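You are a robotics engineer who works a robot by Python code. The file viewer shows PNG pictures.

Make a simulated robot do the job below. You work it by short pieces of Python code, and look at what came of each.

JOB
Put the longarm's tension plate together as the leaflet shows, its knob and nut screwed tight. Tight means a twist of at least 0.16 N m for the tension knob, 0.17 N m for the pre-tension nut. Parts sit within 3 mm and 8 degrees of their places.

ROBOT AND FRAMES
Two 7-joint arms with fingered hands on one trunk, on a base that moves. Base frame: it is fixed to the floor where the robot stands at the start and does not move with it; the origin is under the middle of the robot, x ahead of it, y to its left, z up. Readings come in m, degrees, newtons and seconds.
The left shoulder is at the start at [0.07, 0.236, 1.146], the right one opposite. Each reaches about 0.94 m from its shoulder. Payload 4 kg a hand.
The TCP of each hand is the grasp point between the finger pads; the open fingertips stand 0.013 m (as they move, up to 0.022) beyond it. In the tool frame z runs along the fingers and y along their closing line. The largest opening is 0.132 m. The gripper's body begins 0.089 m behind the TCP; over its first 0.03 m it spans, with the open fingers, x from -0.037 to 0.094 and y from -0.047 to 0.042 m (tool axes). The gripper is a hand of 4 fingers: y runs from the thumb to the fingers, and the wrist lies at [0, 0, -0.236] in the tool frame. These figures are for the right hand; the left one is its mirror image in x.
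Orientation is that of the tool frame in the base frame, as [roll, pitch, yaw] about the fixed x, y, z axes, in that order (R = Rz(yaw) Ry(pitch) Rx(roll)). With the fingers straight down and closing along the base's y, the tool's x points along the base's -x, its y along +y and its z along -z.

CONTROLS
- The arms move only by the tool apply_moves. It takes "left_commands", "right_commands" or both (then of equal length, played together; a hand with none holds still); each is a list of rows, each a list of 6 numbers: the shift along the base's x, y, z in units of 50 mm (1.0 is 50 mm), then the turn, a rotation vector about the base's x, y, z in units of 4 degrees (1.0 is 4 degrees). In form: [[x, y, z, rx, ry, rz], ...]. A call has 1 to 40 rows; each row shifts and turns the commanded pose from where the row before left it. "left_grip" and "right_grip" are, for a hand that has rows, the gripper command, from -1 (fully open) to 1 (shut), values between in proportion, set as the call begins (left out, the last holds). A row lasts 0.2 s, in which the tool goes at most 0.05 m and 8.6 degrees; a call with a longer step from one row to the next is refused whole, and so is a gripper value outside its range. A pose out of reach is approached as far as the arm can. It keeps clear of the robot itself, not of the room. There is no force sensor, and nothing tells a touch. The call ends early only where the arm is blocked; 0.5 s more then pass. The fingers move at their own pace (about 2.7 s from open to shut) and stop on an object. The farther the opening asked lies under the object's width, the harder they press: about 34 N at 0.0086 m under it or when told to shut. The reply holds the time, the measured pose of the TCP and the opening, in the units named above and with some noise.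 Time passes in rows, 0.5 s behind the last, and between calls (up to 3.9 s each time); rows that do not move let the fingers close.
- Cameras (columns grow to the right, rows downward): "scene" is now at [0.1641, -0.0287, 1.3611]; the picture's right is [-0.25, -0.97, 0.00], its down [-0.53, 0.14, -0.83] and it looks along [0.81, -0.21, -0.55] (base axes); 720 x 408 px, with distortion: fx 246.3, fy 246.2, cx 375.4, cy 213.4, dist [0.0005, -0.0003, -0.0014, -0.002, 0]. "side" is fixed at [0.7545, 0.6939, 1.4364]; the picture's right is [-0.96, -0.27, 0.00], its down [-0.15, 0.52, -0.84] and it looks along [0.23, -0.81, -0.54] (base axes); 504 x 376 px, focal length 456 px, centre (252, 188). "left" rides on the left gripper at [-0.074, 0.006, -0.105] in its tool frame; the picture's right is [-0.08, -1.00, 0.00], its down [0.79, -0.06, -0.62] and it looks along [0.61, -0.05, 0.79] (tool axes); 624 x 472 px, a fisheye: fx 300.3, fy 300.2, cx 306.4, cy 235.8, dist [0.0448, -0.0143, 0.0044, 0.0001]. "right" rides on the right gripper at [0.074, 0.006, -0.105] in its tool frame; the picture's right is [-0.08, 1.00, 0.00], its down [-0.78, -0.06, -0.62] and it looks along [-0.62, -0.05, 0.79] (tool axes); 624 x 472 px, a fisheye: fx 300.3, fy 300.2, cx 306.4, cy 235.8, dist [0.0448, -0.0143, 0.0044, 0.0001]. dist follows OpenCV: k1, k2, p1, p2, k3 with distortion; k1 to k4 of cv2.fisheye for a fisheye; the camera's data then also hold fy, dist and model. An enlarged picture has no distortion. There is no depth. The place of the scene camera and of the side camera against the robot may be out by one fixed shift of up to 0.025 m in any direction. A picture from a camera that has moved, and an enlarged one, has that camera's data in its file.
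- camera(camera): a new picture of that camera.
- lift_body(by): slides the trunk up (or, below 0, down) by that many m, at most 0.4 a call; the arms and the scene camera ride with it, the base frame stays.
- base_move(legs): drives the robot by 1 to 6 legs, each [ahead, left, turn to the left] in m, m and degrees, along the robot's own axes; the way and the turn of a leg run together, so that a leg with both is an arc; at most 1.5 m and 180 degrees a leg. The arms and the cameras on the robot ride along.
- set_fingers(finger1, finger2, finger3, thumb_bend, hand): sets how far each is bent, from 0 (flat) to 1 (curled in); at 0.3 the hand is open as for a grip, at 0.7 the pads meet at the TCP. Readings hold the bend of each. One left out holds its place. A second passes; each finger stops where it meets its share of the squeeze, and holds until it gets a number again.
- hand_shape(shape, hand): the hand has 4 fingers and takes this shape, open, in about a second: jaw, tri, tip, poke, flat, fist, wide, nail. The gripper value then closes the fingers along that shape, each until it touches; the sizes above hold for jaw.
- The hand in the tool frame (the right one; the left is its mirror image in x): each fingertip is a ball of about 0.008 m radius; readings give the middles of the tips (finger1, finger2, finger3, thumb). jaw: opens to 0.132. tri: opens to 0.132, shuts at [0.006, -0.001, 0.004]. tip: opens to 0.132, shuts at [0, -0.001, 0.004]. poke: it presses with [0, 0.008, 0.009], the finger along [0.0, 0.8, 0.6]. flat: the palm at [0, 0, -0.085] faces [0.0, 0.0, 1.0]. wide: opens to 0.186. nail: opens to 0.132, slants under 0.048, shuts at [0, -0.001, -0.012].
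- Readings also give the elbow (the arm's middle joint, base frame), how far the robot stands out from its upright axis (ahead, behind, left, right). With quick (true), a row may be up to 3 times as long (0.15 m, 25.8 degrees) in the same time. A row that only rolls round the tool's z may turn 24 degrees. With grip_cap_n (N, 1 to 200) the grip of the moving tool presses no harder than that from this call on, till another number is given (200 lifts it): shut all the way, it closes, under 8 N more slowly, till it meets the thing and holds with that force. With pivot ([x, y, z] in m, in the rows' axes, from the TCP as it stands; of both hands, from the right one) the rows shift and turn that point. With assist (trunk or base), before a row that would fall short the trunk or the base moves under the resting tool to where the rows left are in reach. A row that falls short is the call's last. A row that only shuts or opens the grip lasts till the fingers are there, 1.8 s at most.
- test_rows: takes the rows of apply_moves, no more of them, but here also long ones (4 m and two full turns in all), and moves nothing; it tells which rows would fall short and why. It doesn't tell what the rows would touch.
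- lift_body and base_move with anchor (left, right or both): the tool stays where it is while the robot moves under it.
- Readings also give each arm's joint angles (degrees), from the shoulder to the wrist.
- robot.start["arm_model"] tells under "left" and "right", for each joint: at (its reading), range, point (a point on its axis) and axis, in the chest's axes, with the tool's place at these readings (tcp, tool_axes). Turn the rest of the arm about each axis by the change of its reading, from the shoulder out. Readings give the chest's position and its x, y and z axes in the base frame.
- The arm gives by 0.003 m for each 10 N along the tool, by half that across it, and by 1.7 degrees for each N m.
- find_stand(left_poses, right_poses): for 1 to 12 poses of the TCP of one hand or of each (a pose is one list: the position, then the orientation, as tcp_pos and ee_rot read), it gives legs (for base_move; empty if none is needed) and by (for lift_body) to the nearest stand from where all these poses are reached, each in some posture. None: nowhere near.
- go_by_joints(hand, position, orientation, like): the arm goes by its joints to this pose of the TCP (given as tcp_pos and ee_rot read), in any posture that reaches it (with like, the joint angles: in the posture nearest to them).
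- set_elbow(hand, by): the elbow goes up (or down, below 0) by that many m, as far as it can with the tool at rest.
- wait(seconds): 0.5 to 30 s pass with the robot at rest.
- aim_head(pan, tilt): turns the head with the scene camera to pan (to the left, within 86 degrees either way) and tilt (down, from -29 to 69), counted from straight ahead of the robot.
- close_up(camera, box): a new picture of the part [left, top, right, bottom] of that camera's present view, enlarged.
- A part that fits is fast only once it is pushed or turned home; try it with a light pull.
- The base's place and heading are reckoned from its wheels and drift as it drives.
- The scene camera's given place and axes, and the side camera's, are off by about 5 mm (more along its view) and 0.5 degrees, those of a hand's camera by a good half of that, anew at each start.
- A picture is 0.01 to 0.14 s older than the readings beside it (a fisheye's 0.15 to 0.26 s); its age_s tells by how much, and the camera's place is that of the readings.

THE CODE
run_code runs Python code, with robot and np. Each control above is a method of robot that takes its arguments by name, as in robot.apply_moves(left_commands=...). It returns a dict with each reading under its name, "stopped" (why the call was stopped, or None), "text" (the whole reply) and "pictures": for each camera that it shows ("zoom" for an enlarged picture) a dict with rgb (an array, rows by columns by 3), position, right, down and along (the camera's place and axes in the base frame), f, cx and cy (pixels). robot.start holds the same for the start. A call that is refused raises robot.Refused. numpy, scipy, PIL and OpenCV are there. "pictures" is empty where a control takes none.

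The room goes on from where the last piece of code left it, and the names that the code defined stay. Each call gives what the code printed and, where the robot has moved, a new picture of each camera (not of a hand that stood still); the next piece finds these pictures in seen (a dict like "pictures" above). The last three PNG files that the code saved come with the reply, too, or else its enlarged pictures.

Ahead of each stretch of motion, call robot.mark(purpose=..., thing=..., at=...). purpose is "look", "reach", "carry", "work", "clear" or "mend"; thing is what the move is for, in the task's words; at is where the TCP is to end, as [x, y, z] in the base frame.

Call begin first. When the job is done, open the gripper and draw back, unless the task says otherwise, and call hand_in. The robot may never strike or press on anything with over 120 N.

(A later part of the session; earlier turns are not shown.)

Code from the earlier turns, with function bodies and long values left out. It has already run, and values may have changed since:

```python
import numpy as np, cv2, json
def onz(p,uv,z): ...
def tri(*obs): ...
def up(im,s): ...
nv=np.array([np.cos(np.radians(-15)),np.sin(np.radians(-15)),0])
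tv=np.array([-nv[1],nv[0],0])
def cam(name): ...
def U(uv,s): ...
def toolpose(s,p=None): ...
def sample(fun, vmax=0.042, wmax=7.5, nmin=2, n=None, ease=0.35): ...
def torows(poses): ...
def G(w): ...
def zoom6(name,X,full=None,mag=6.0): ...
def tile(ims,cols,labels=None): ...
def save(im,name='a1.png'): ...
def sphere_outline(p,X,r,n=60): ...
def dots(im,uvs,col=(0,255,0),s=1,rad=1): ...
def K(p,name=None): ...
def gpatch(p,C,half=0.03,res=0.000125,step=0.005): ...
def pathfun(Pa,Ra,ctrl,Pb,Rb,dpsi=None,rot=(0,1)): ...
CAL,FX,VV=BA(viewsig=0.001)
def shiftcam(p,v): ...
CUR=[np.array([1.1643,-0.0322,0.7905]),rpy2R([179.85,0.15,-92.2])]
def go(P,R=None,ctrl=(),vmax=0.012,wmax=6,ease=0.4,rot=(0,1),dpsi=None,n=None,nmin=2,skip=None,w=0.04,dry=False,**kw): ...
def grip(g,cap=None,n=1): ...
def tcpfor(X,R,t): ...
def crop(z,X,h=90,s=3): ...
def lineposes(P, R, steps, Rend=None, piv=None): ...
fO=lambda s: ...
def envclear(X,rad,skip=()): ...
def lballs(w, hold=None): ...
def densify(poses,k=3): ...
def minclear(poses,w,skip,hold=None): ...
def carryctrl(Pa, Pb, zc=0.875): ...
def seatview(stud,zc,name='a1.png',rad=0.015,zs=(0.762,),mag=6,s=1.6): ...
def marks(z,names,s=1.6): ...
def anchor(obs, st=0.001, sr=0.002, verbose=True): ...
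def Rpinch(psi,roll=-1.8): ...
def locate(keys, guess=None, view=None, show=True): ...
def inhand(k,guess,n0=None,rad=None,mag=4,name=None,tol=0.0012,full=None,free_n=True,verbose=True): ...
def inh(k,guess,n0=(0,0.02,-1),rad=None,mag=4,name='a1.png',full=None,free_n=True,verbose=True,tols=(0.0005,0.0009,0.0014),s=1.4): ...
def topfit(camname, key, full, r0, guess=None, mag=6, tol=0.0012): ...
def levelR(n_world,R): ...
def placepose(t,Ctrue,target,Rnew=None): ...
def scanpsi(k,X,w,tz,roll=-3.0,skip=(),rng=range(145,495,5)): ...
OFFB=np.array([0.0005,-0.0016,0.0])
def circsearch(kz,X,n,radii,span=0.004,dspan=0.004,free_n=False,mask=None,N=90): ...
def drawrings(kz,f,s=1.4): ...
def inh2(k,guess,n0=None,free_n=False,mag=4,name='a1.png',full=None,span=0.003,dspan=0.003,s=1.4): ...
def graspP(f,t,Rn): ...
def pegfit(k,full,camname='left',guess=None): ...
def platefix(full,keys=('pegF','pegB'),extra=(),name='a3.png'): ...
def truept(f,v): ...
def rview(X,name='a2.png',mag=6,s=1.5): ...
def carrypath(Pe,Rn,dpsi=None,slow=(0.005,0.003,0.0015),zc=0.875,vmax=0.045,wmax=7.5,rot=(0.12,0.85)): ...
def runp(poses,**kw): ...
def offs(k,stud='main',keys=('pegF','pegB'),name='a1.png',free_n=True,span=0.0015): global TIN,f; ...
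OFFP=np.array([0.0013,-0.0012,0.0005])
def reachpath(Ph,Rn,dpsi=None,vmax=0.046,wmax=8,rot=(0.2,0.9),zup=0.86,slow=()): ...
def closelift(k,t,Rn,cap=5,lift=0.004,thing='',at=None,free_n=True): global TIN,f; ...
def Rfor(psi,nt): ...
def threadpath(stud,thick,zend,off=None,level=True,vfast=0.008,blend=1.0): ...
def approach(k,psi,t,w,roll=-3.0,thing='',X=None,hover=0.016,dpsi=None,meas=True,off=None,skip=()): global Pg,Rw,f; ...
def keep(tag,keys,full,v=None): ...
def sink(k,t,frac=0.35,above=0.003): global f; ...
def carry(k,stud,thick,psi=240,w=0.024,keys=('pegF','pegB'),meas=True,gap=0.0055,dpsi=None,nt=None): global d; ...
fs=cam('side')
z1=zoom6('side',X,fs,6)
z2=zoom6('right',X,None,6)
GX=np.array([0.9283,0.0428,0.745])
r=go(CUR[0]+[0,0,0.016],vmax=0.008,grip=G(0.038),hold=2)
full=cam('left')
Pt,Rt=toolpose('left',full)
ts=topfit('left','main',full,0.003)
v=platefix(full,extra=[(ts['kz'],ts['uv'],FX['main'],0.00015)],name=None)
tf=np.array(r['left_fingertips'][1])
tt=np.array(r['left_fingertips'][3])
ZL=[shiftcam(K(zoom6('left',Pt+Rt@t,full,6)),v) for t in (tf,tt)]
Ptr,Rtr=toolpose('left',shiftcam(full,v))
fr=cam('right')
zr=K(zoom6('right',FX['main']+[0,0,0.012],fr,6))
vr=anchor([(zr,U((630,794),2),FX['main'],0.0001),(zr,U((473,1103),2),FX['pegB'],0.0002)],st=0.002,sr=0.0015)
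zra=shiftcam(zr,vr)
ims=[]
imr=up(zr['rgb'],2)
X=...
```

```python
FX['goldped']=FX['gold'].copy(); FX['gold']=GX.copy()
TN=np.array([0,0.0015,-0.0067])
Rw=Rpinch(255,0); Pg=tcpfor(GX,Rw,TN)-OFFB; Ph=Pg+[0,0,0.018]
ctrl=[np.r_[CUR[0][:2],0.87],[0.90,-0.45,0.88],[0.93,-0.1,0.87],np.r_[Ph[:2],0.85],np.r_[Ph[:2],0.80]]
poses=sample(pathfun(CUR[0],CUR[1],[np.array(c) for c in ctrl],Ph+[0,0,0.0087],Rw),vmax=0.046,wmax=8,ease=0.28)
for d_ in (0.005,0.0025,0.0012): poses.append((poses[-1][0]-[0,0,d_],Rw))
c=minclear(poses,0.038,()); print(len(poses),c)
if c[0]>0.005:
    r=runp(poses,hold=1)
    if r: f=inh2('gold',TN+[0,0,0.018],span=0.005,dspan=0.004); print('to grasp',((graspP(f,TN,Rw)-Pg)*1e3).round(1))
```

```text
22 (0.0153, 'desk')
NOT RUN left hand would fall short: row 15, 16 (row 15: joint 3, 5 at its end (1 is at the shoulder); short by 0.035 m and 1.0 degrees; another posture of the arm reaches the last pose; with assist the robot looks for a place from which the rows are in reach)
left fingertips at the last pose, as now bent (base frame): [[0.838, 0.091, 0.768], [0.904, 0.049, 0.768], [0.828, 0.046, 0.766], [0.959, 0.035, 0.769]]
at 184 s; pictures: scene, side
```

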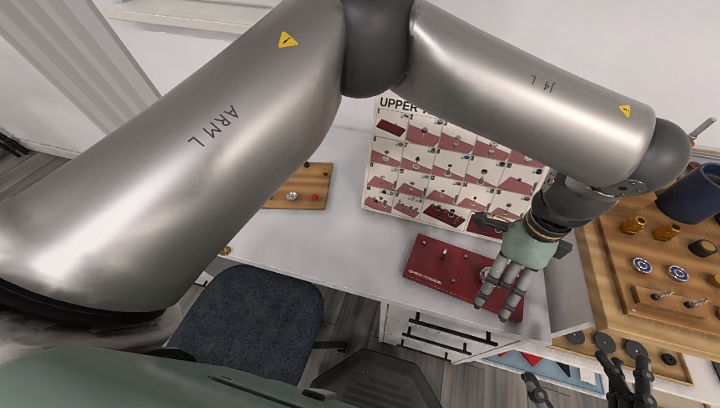

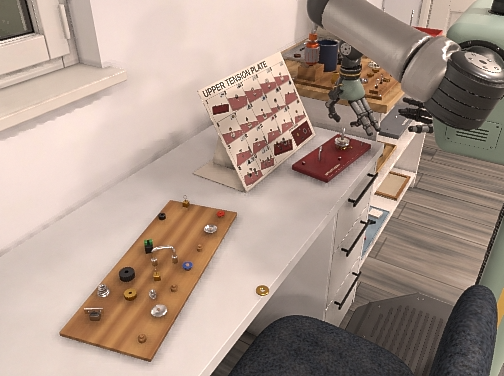

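```python
def mk(ctrl,Pe,Rn,slow=(0.005,0.0025,0.0012),vmax=0.046,wmax=8,ease=0.28,rot=(0,1),dpsi=None):
    poses=sample(pathfun(CUR[0],CUR[1],[np.array(c,float) for c in ctrl],Pe+[0,0,sum(slow)],Rn,rot=rot,dpsi=dpsi),vmax=vmax,wmax=wmax,ease=ease)
    for d_ in slow: poses.append((poses[-1][0]-[0,0,d_],Rn))
    return poses
def tr(poses): return robot.test_rows(left_commands=torows(poses))['text'].split('\n')[0][:170]
for ctrl in ([np.r_[CUR[0][:2],0.86],[0.90,-0.5,0.88],[0.96,-0.25,0.80],[0.95,-0.02,0.79],np.r_[Ph[:2],0.785]],
             [np.r_[CUR[0][:2],0.86],[0.90,-0.5,0.88],[1.0,-0.25,0.80],[1.02,0.03,0.80],np.r_[Ph[:2],0.785]]):
    poses=mk(ctrl,Ph,Rw); print(len(poses),minclear(poses,0.038,()),tr(poses))
    print(tr(poses+[(Pg,Rw),(Pg+0.04*nv+[0,0,0.003],Rw)]))
```

```text
22 (0.0153, 'desk') every row is in reach
every row is in reach
22 (0.0153, 'desk') every row is in reach
every row is in reach
at 184 s; pictures: scene, side
```

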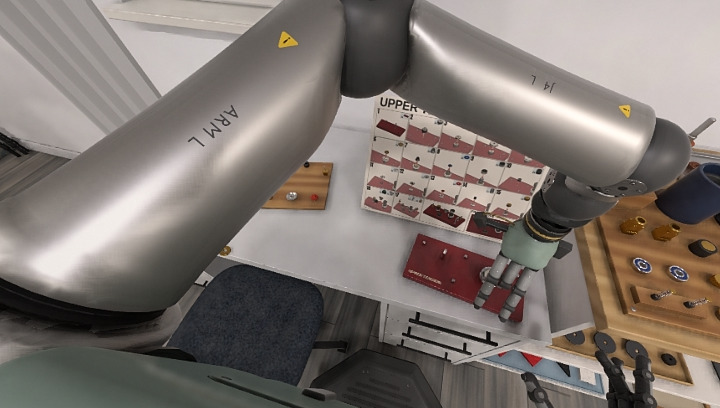

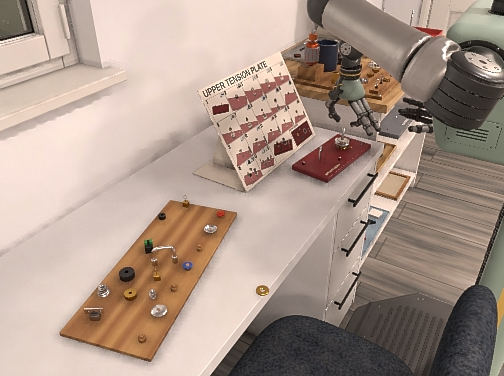

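```python
poses=mk([np.r_[CUR[0][:2],0.86],[0.90,-0.5,0.88],[0.97,-0.25,0.80],[0.96,0.0,0.795],np.r_[Ph[:2],0.79]],Ph,Rw)
r=runp(poses,hold=2)
if r: f=inh2('gold',TN+[0,0,0.018],span=0.005,dspan=0.004); print('to grasp',((graspP(f,TN,Rw)-Pg)*1e3).round(1))
```

```text
rows 23 t 189.8 stopped None P [0.9313 0.0437 0.7559] err mm [ 2.02 -0.35 -0.37] rpy [-179.87    0.22 -104.85] w 0.0354 tips [0.0, 0.027, -0.011] [0.0009, -0.0288, -0.0122] q [113.3, 93.9, -127.4, 120.2, -78.3, -8.8, -64.5]
gold in tool [0.0031 0.001  0.0128] tilt deg (x,y) [-0.2 -0.1] world n [0. 0.] C [0.9295 0.0409 0.7431] score 0.97
to grasp [-0.3 -3.1 -1.5]
at 190 s; pictures: scene, right, left, side, a1.png
```

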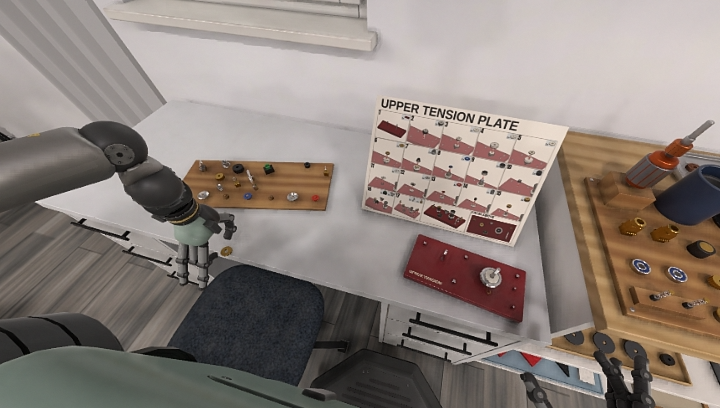

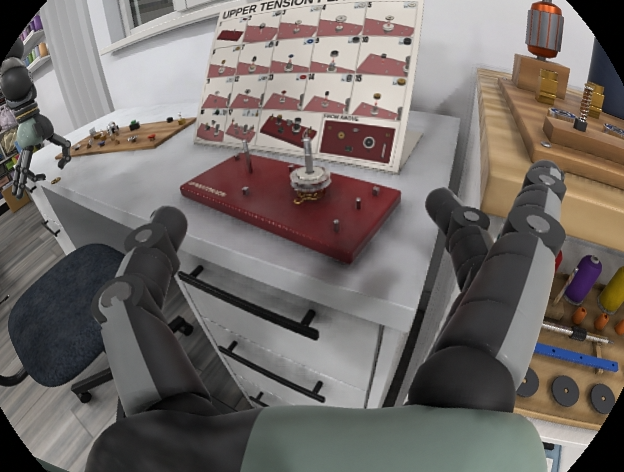

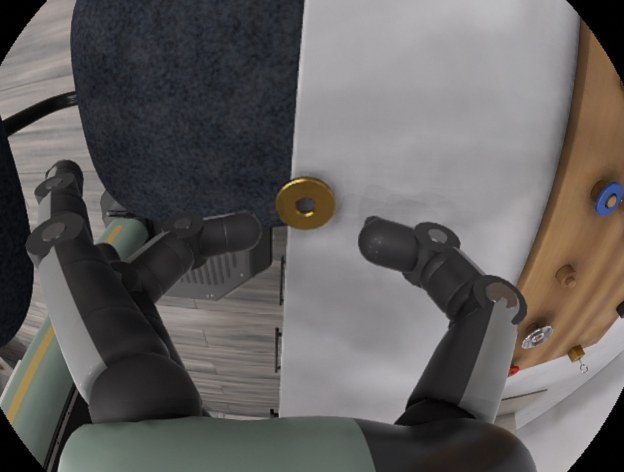

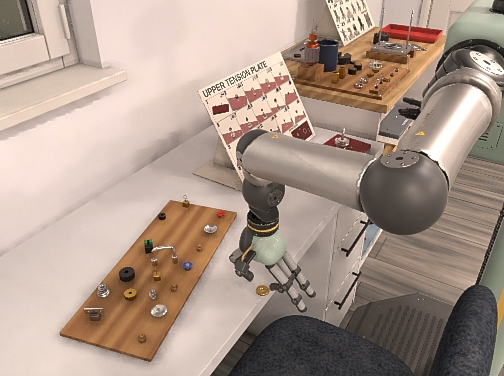

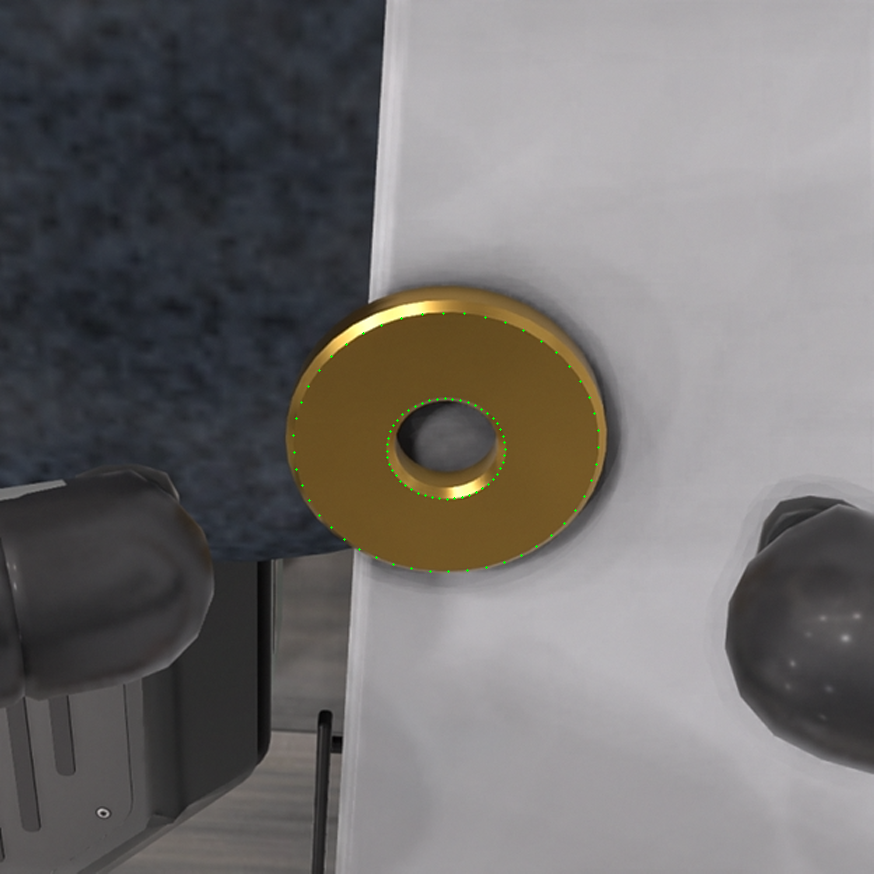

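```python
Pm=graspP(f,TN,Rw); Pn=Pg+0.6*(Pm-Pg); Pn[2]=Pm[2]+0.003
r=go(Pn,ctrl=[np.r_[Pn[:2],CUR[0][2]-0.003]],vmax=0.005,hold=2)
f=inh2('gold',TN+[0,0,0.003],span=0.002); print('to grasp',((graspP(f,TN,Rw)-Pg)*1e3).round(1))
z=zoom6('side',GX,None,6); save(up(z['rgb'],2),'a2.png')
```

```text
rows 7 t 191.3 stopped None P [0.9313 0.04   0.7402] err mm [ 2.27 -2.17  0.42] rpy [-179.81    0.25 -104.81] w 0.0354 tips [0.0, 0.027, -0.011] [0.0009, -0.0288, -0.0122] q [111.1, 92.5, -129.1, 119.3, -74.5, -9.8, -64.6]
gold in tool [-0.0001  0.0015 -0.004 ] tilt deg (x,y) [-0.2 -0.2] world n [0. 0.] C [0.9299 0.0405 0.7441] score 0.97
to grasp [-0.2 -1.8 -1.3]
at 191 s; pictures: scene, left, side, a1.png, a2.png
```

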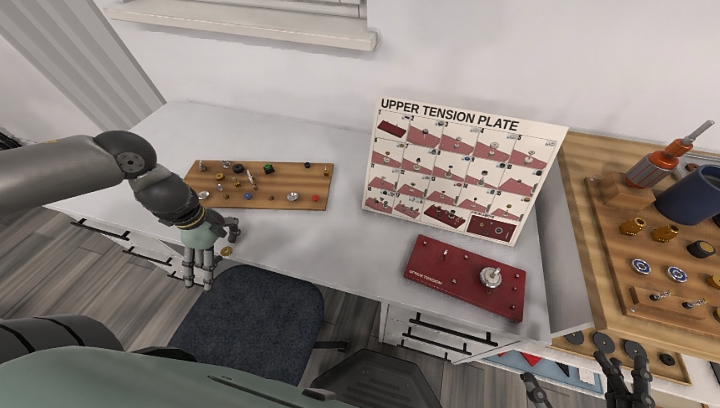

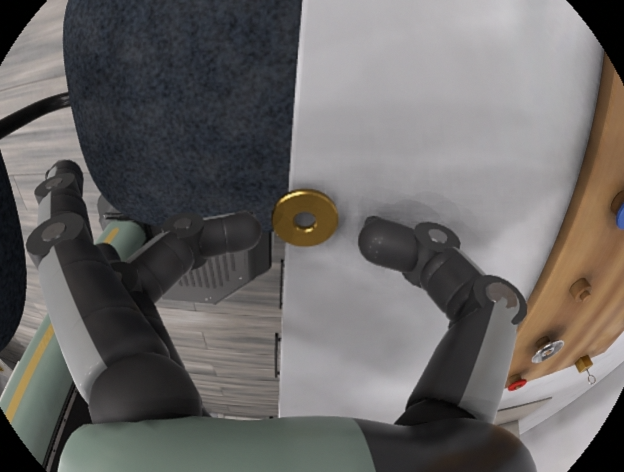

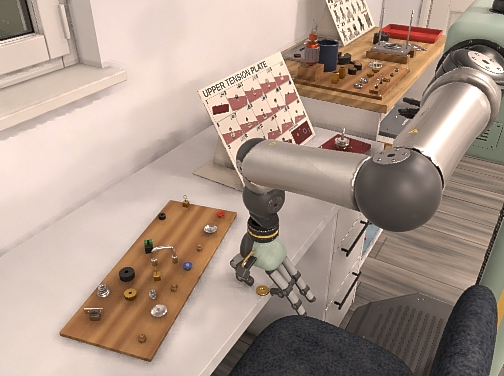

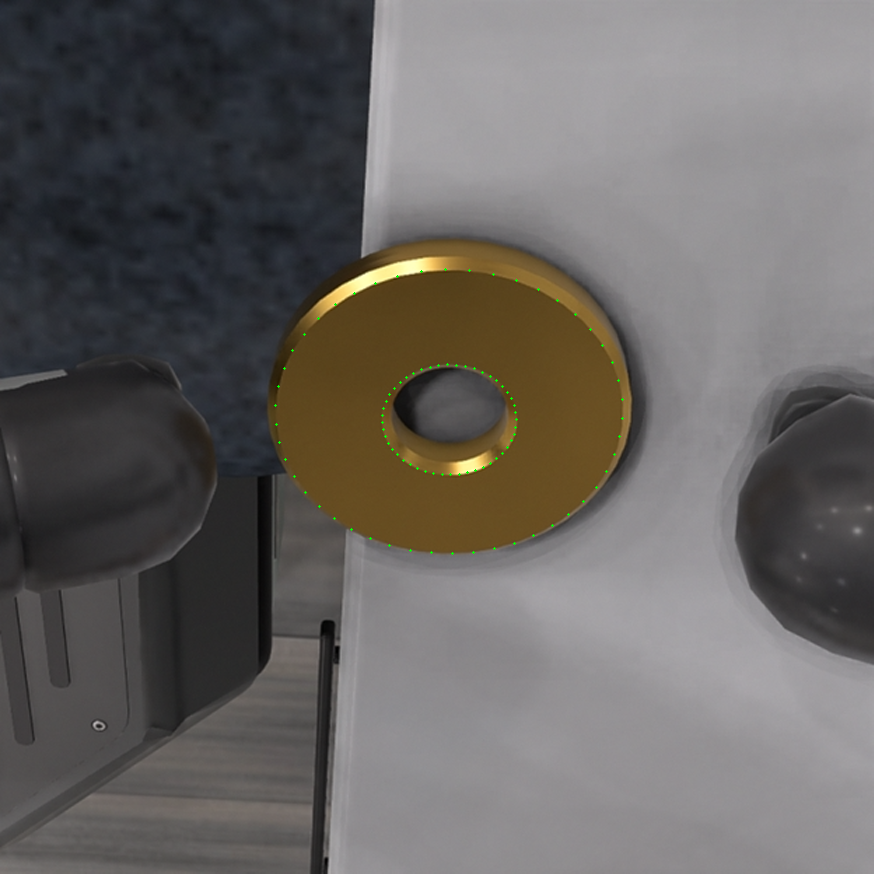

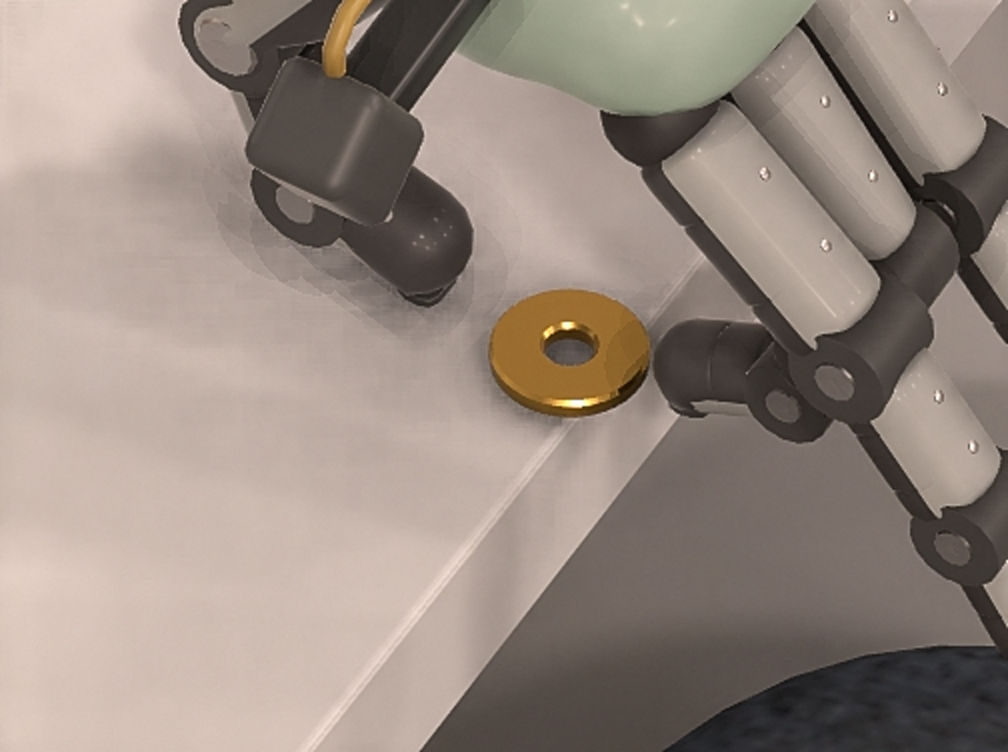

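```python
Pn=graspP(f,[0,0.0015,-0.0075],Rw)
r=go(Pn,nmin=2,hold=1)
f=inh2('gold',[0,0.0015,-0.007],span=0.0015,name=None)
if abs(f['t'][0])<0.0008 and f['t'][2]<-0.006:
    r=grip(1.0,cap=5,n=2)
    f=inh2('gold',[0,-0.002,-0.007],span=0.003,free_n=True)
z=zoom6('side',GX,None,6); save(up(z['rgb'],2),'a2.png')
```

```text
rows 3 t 192.0 stopped None P [0.9318 0.0407 0.738 ] err mm [ 2.75 -1.54  1.8 ] rpy [-179.73    0.24 -104.78] w 0.0354 tips [0.0, 0.027, -0.011] [0.0009, -0.0288, -0.0122] q [110.7, 92.4, -129.3, 119.0, -73.8, -10.1, -64.9]
gold in tool [ 0.0006  0.0017 -0.0065] tilt deg (x,y) [-0.2 -0.3] world n [0. 0.] C [0.93   0.0405 0.7445] score 0.93
t 193.9 stopped None w 0.0213 tips [0.0004, 0.0173, -0.0113] [0.0, -0.0216, -0.0127] [0.9301, 0.0395, 0.7373] [-179.7, 0.2, -104.8]
gold in tool [ 0.0007 -0.0021 -0.0075] tilt deg (x,y) [ 0.1 -0.7] world n [ 0.4 -0.4] C [0.9332 0.0397 0.7455] score 0.85
at 194 s; pictures: scene, left, side, a1.png, a2.png
```

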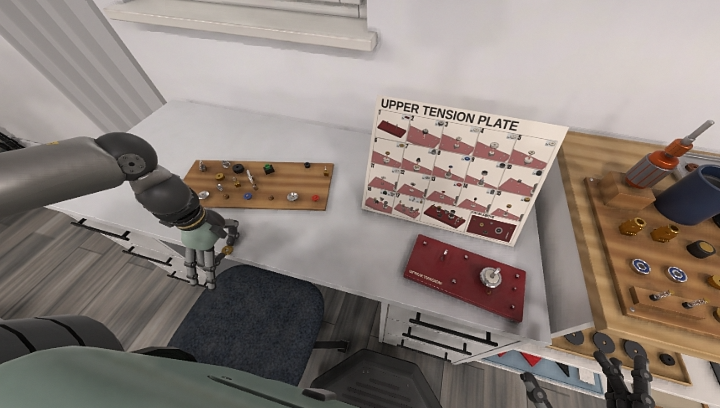

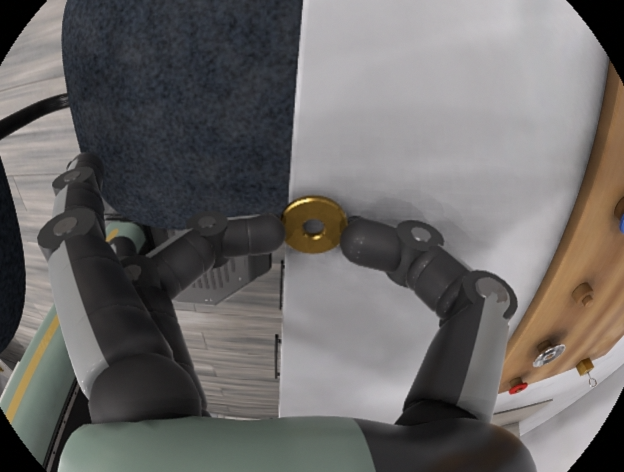

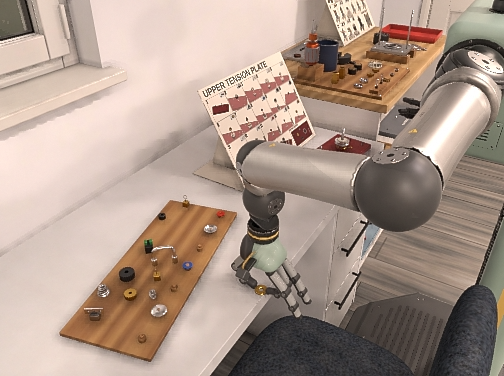

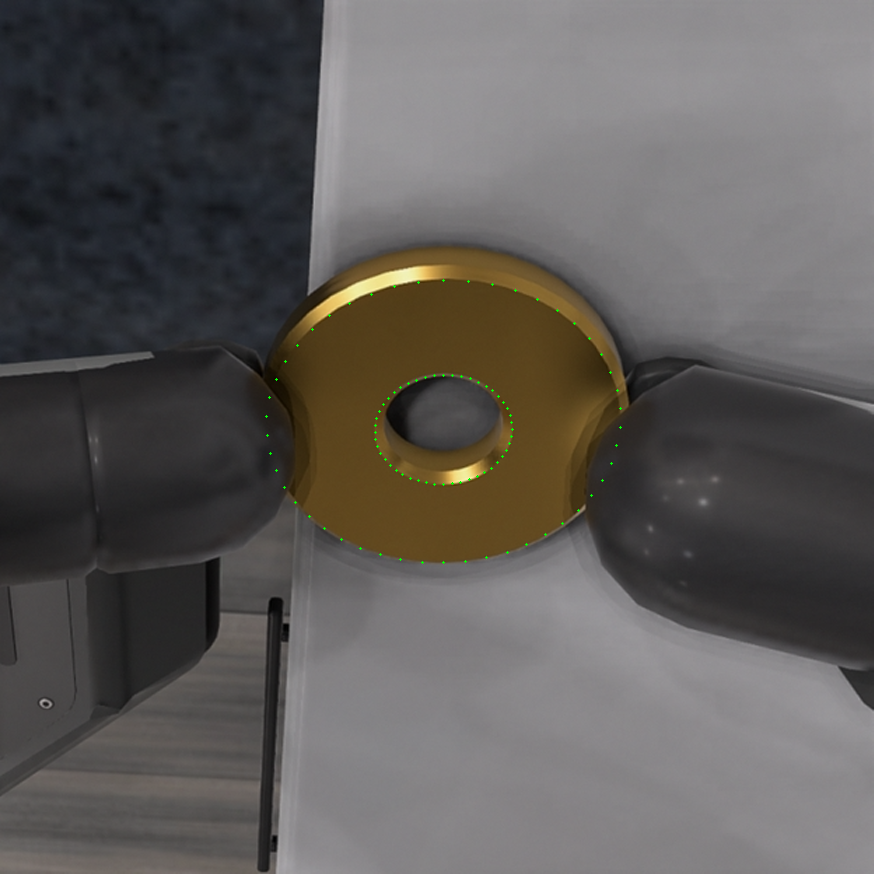

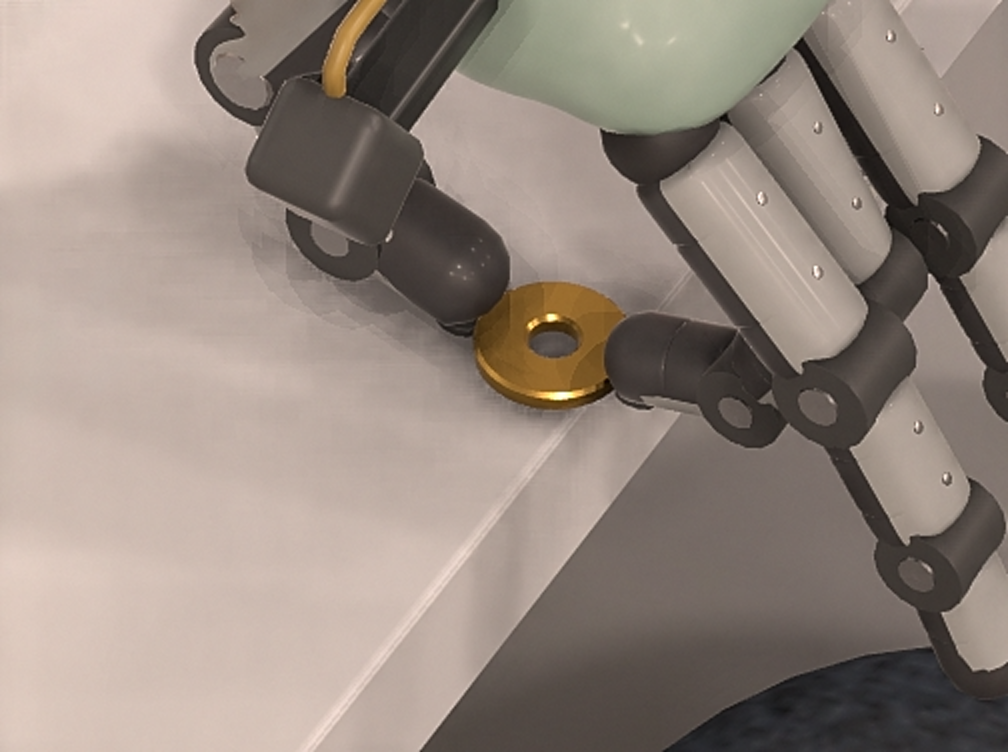

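```python
def pp(f): return (0.79*f['t'][0]-0.62*f['t'][2])*1e3
print('p before',pp(f))
P0=CUR[0].copy(); Pn=P0+0.025*nv+[0,0,0.004]
r=go(Pn,ctrl=[P0+[0,0,0.004]],vmax=0.007,ease=0.3,hold=1)
f=inh2('gold',f['t'],n0=f['nt'],span=0.003,free_n=True); print('p',pp(f))
z=zoom6('side',GX+0.02*nv,None,6); save(up(z['rgb'],2),'a2.png')
```

```text
p before 5.1958080005997385
rows 8 t 196.0 stopped None P [0.9553 0.0355 0.7406] err mm [ 2.08 -0.29  0.32] rpy [-179.85    0.2  -104.7 ] w 0.0197 tips [0.0004, 0.0173, -0.0113] [-0.0002, -0.0203, -0.0118] q [109.8, 87.8, -128.6, 115.6, -72.5, -7.7, -64.0]
gold in tool [ 0.001  -0.002  -0.0057] tilt deg (x,y) [-0.8 -0.8] world n [0.8 0.5] C [0.957  0.034  0.7462] score 0.87
p 4.282756760604168
at 196 s; pictures: scene, left, side, a1.png, a2.png
```

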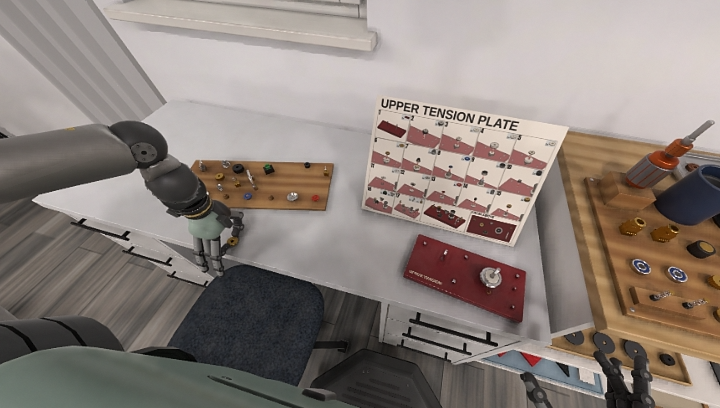

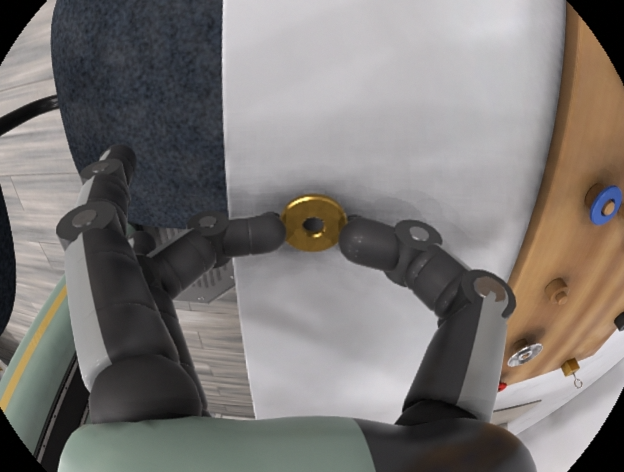

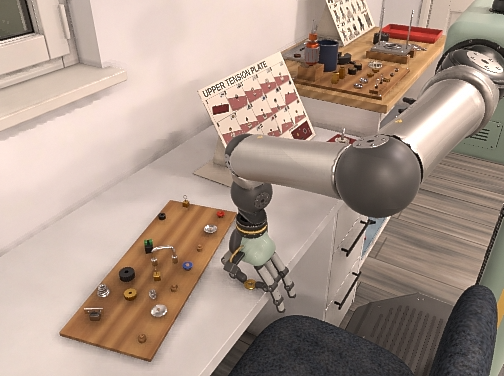

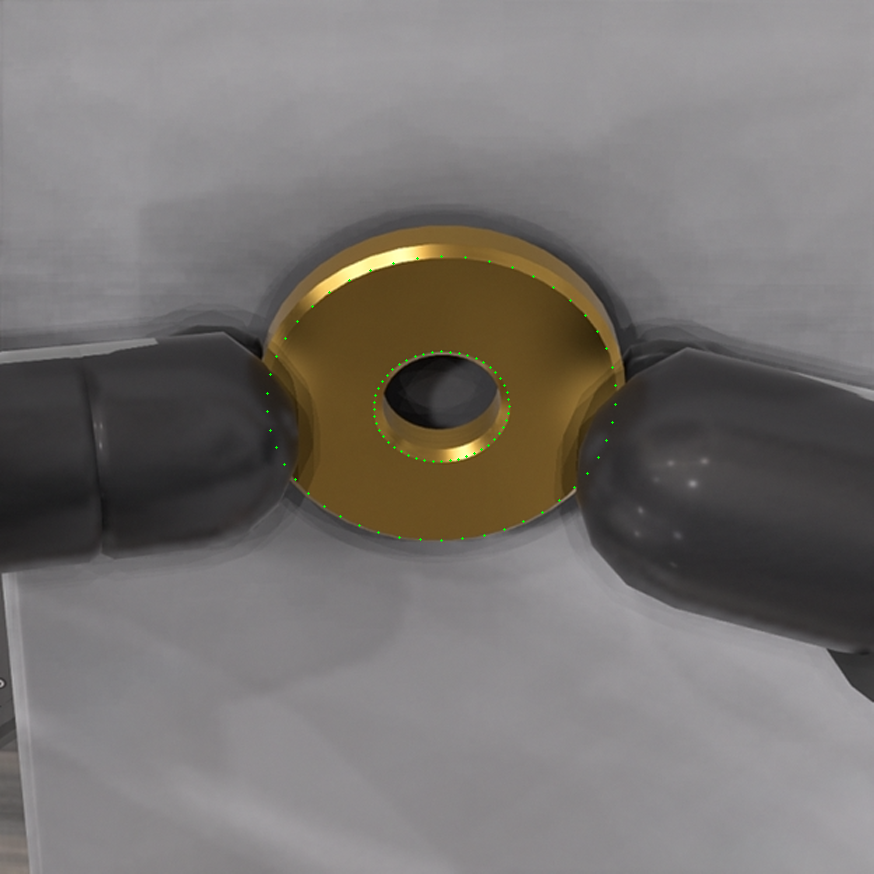

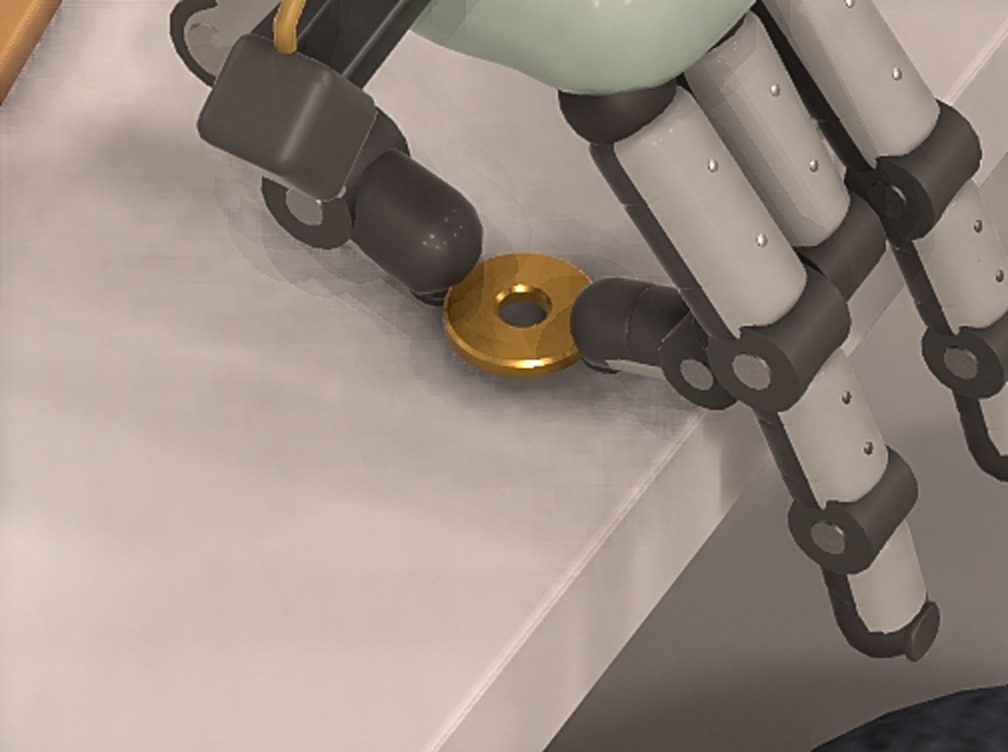

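```python
P0=CUR[0].copy(); Pn=P0+0.015*nv+[0,0,0.003]
r=go(Pn,vmax=0.006,ease=0.3,hold=3)
f=inh2('gold',f['t'],n0=f['nt'],span=0.003,free_n=True); print('p',pp(f))
z=zoom6('side',GX+0.04*nv,None,6); save(up(z['rgb'],2),'a2.png')
```

```text
rows 8 t 197.7 stopped None P [0.9703 0.031  0.7426] err mm [ 2.56 -0.9  -0.59] rpy [-179.72    0.22 -104.84] w 0.0197 tips [0.0004, 0.0173, -0.0113] [-0.0002, -0.0203, -0.0118] q [109.3, 85.3, -128.0, 113.5, -71.9, -6.3, -63.6]
gold in tool [ 0.0009 -0.002  -0.0058] tilt deg (x,y) [-0.8 -0.8] world n [0.6 0.4] C [0.972  0.0296 0.7485] score 0.88
p 4.318263758058999
at 198 s; pictures: scene, left, side, a1.png, a2.png
```

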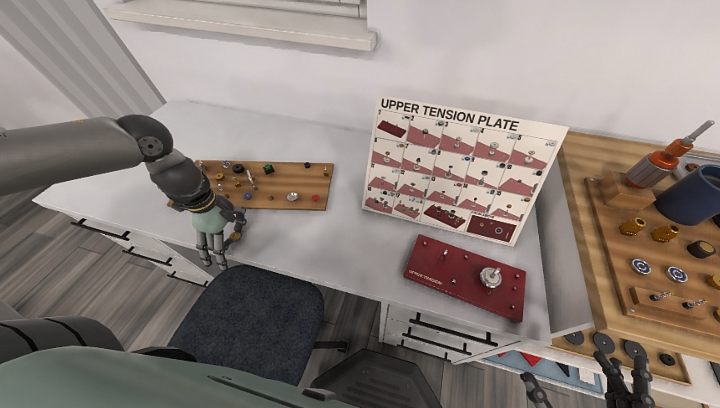

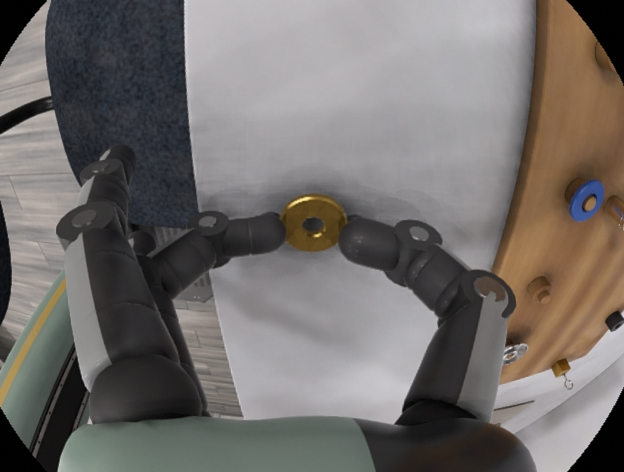

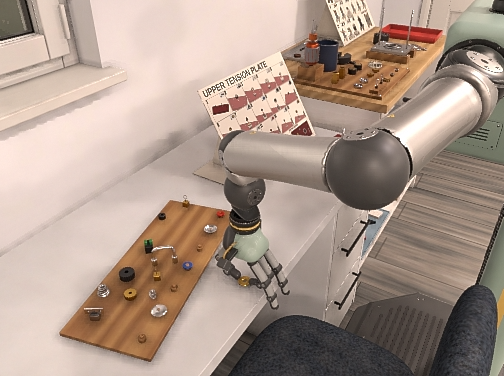

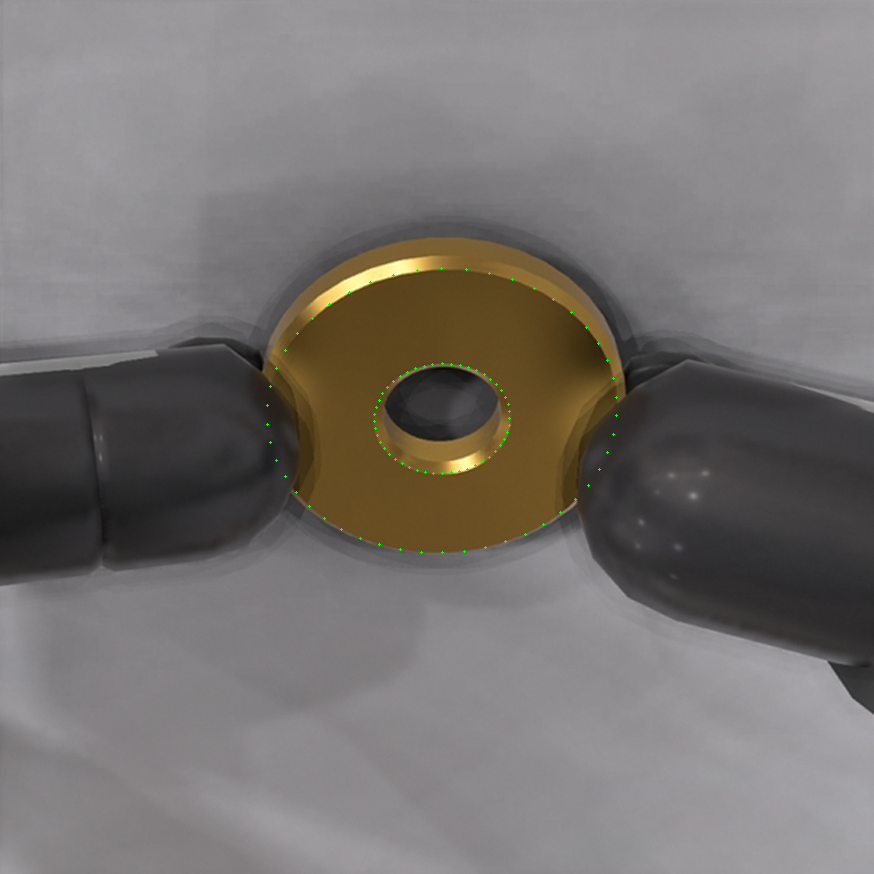

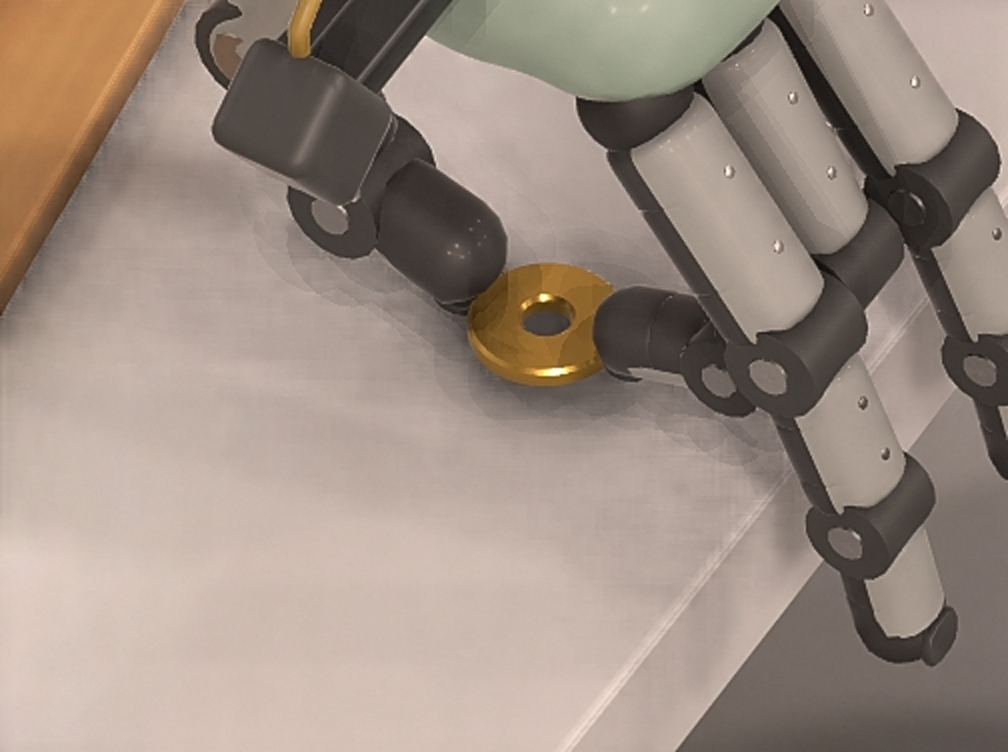

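```python
TIN=f['t'].copy()
robot.mark(purpose='carry',thing='gold washer',at=[0.846,-0.602,0.79])
Pm=np.array([0.925,-0.30,0.775]); print(Pm@nv)
poses=mk([CUR[0]+[0,0,0.03],[0.985,-0.02,0.775]],Pm,Rpinch(247,0.5),slow=(),vmax=0.035,ease=0.2)
print(len(poses),minclear(poses[2:],0.02,()),[np.round(p[0],3).tolist() for p in poses[:4]])
r=runp(poses)
f=inh2('gold',f['t'],n0=f['nt'],span=0.003,free_n=True); print('p',pp(f))
```

```text
0.9711271028481444
15 (0.0204, 'desk') [[0.968, 0.032, 0.743], [0.968, 0.031, 0.75], [0.969, 0.021, 0.76], [0.97, 0.002, 0.766]]
rows 14 t 201.6 stopped None P [ 0.9271 -0.2996  0.7752] err mm [2.11 0.44 0.22] rpy [-179.25   -0.1  -112.76] w 0.0196 tips [0.0004, 0.0173, -0.0113] [-0.0002, -0.0203, -0.0118] q [99.8, 34.0, -113.4, 123.0, -70.3, -3.6, -11.5]
gold in tool [ 0.0005 -0.002  -0.0064] tilt deg (x,y) [-0.3 -1. ] world n [0.4 0.3] C [ 0.9287 -0.3008  0.7816] score 0.89
p 4.362414877743172
at 202 s; pictures: scene, right, left, side, a1.png
```

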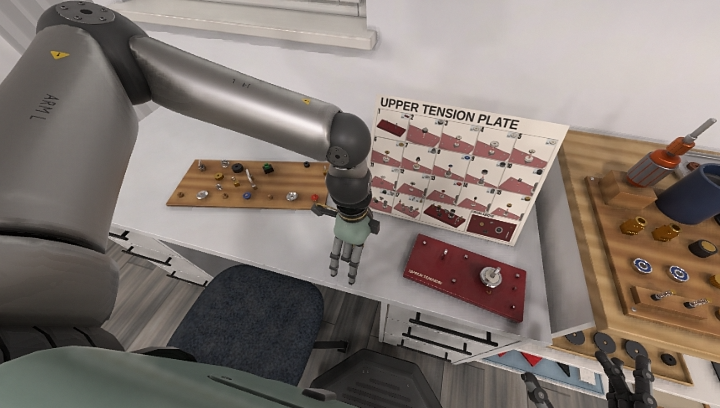

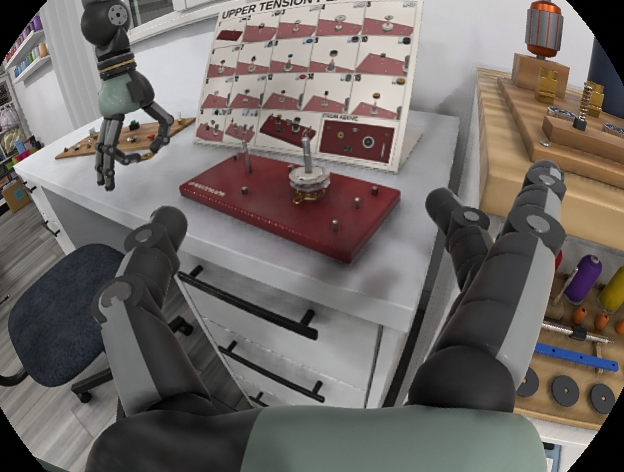

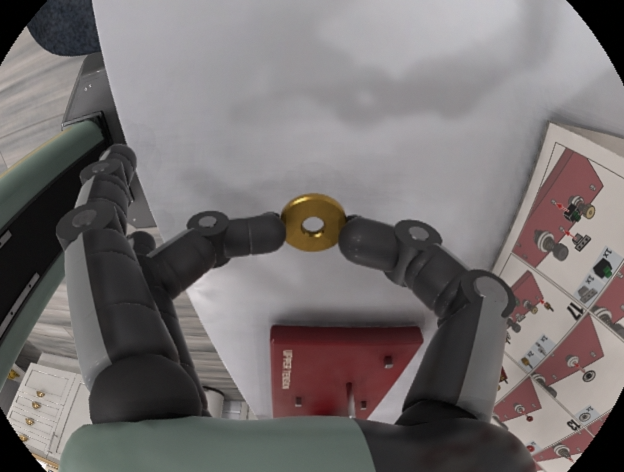

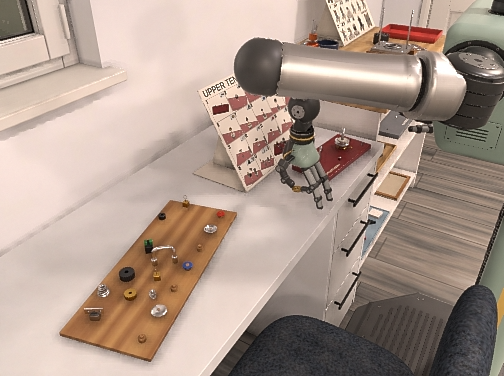

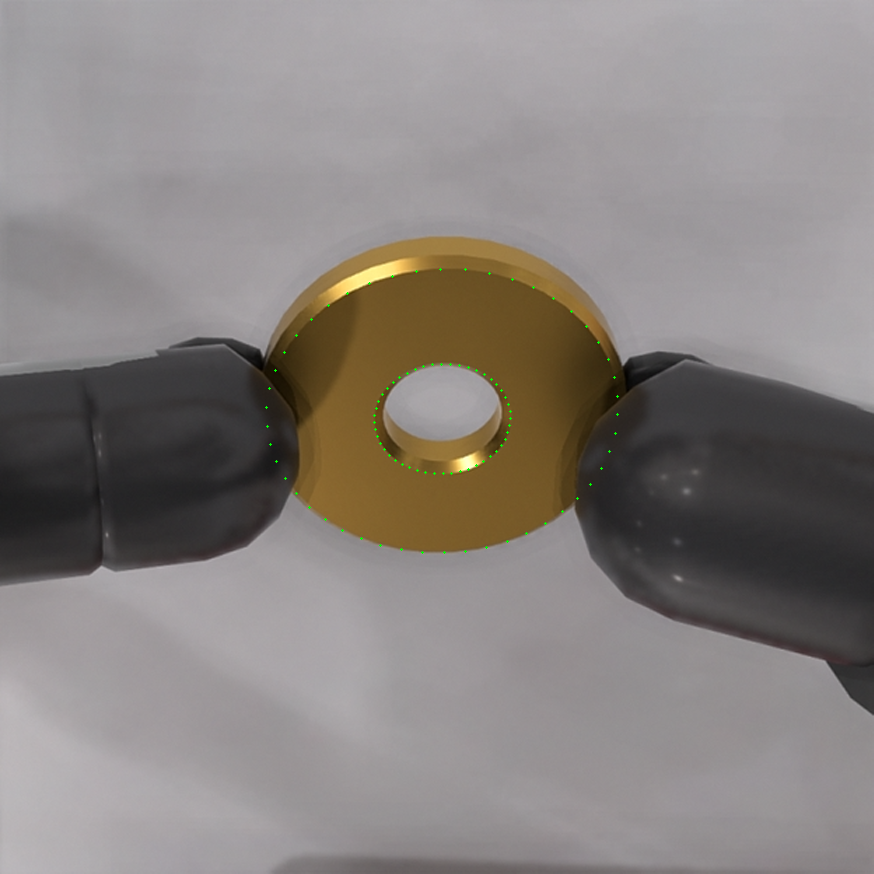

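```python
TIN=np.array([0.0007,-0.002,-0.0061])
Rh=Rfor(240,f['nt']); Pe=tcpfor(FX['main']+[0,0,0.0095],Rh,TIN)-OFFP+[0,0.0007,0]
poses=mk([[0.915,-0.33,0.84],[0.875,-0.48,0.875],np.r_[Pe[:2],0.885],np.r_[Pe[:2],0.865]],Pe,Rh,slow=(0.005,0.0035,0.0025,0.0015),vmax=0.04,ease=0.22)
c=minclear(poses,0.02,()); print(len(poses),c,minclear(poses[:-5],0.02,()))
if c[0]>0.002:
    r=runp(poses,hold=1); d=offs('gold',span=0.002); print('p',pp(f)); z=rview(FX['main'])
```

```text
18 (0.0084, 'main') (0.0261, 'desk')
rows 18 t 205.3 stopped None P [ 0.8481 -0.6029  0.832 ] err mm [ 2.12 -2.05 -0.36] rpy [-178.7     0.23 -119.67] w 0.0192 tips [0.0004, 0.0168, -0.0106] [-0.0004, -0.0201, -0.0126] q [106.7, -17.2, -108.0, 85.4, -68.3, 16.3, -1.9]
gold in tool [ 0.0007 -0.0015 -0.006 ] tilt deg (x,y) [-0.9  3.8] world n [-4.1  3.1] C [ 0.8488 -0.6042  0.838 ] score 0.99
anchor [-0.54 -0.96  0.41] [-0.    0.    0.02] res [0.4 0.3]
off mm [-0.2  -0.87  8.96] OFF [ 1.59 -3.    0.06] read-cmd [ 1.7 -2.6 -0.3]
p 4.319306223354681
at 205 s; pictures: scene, right, left, side, a1.png, a2.png
```

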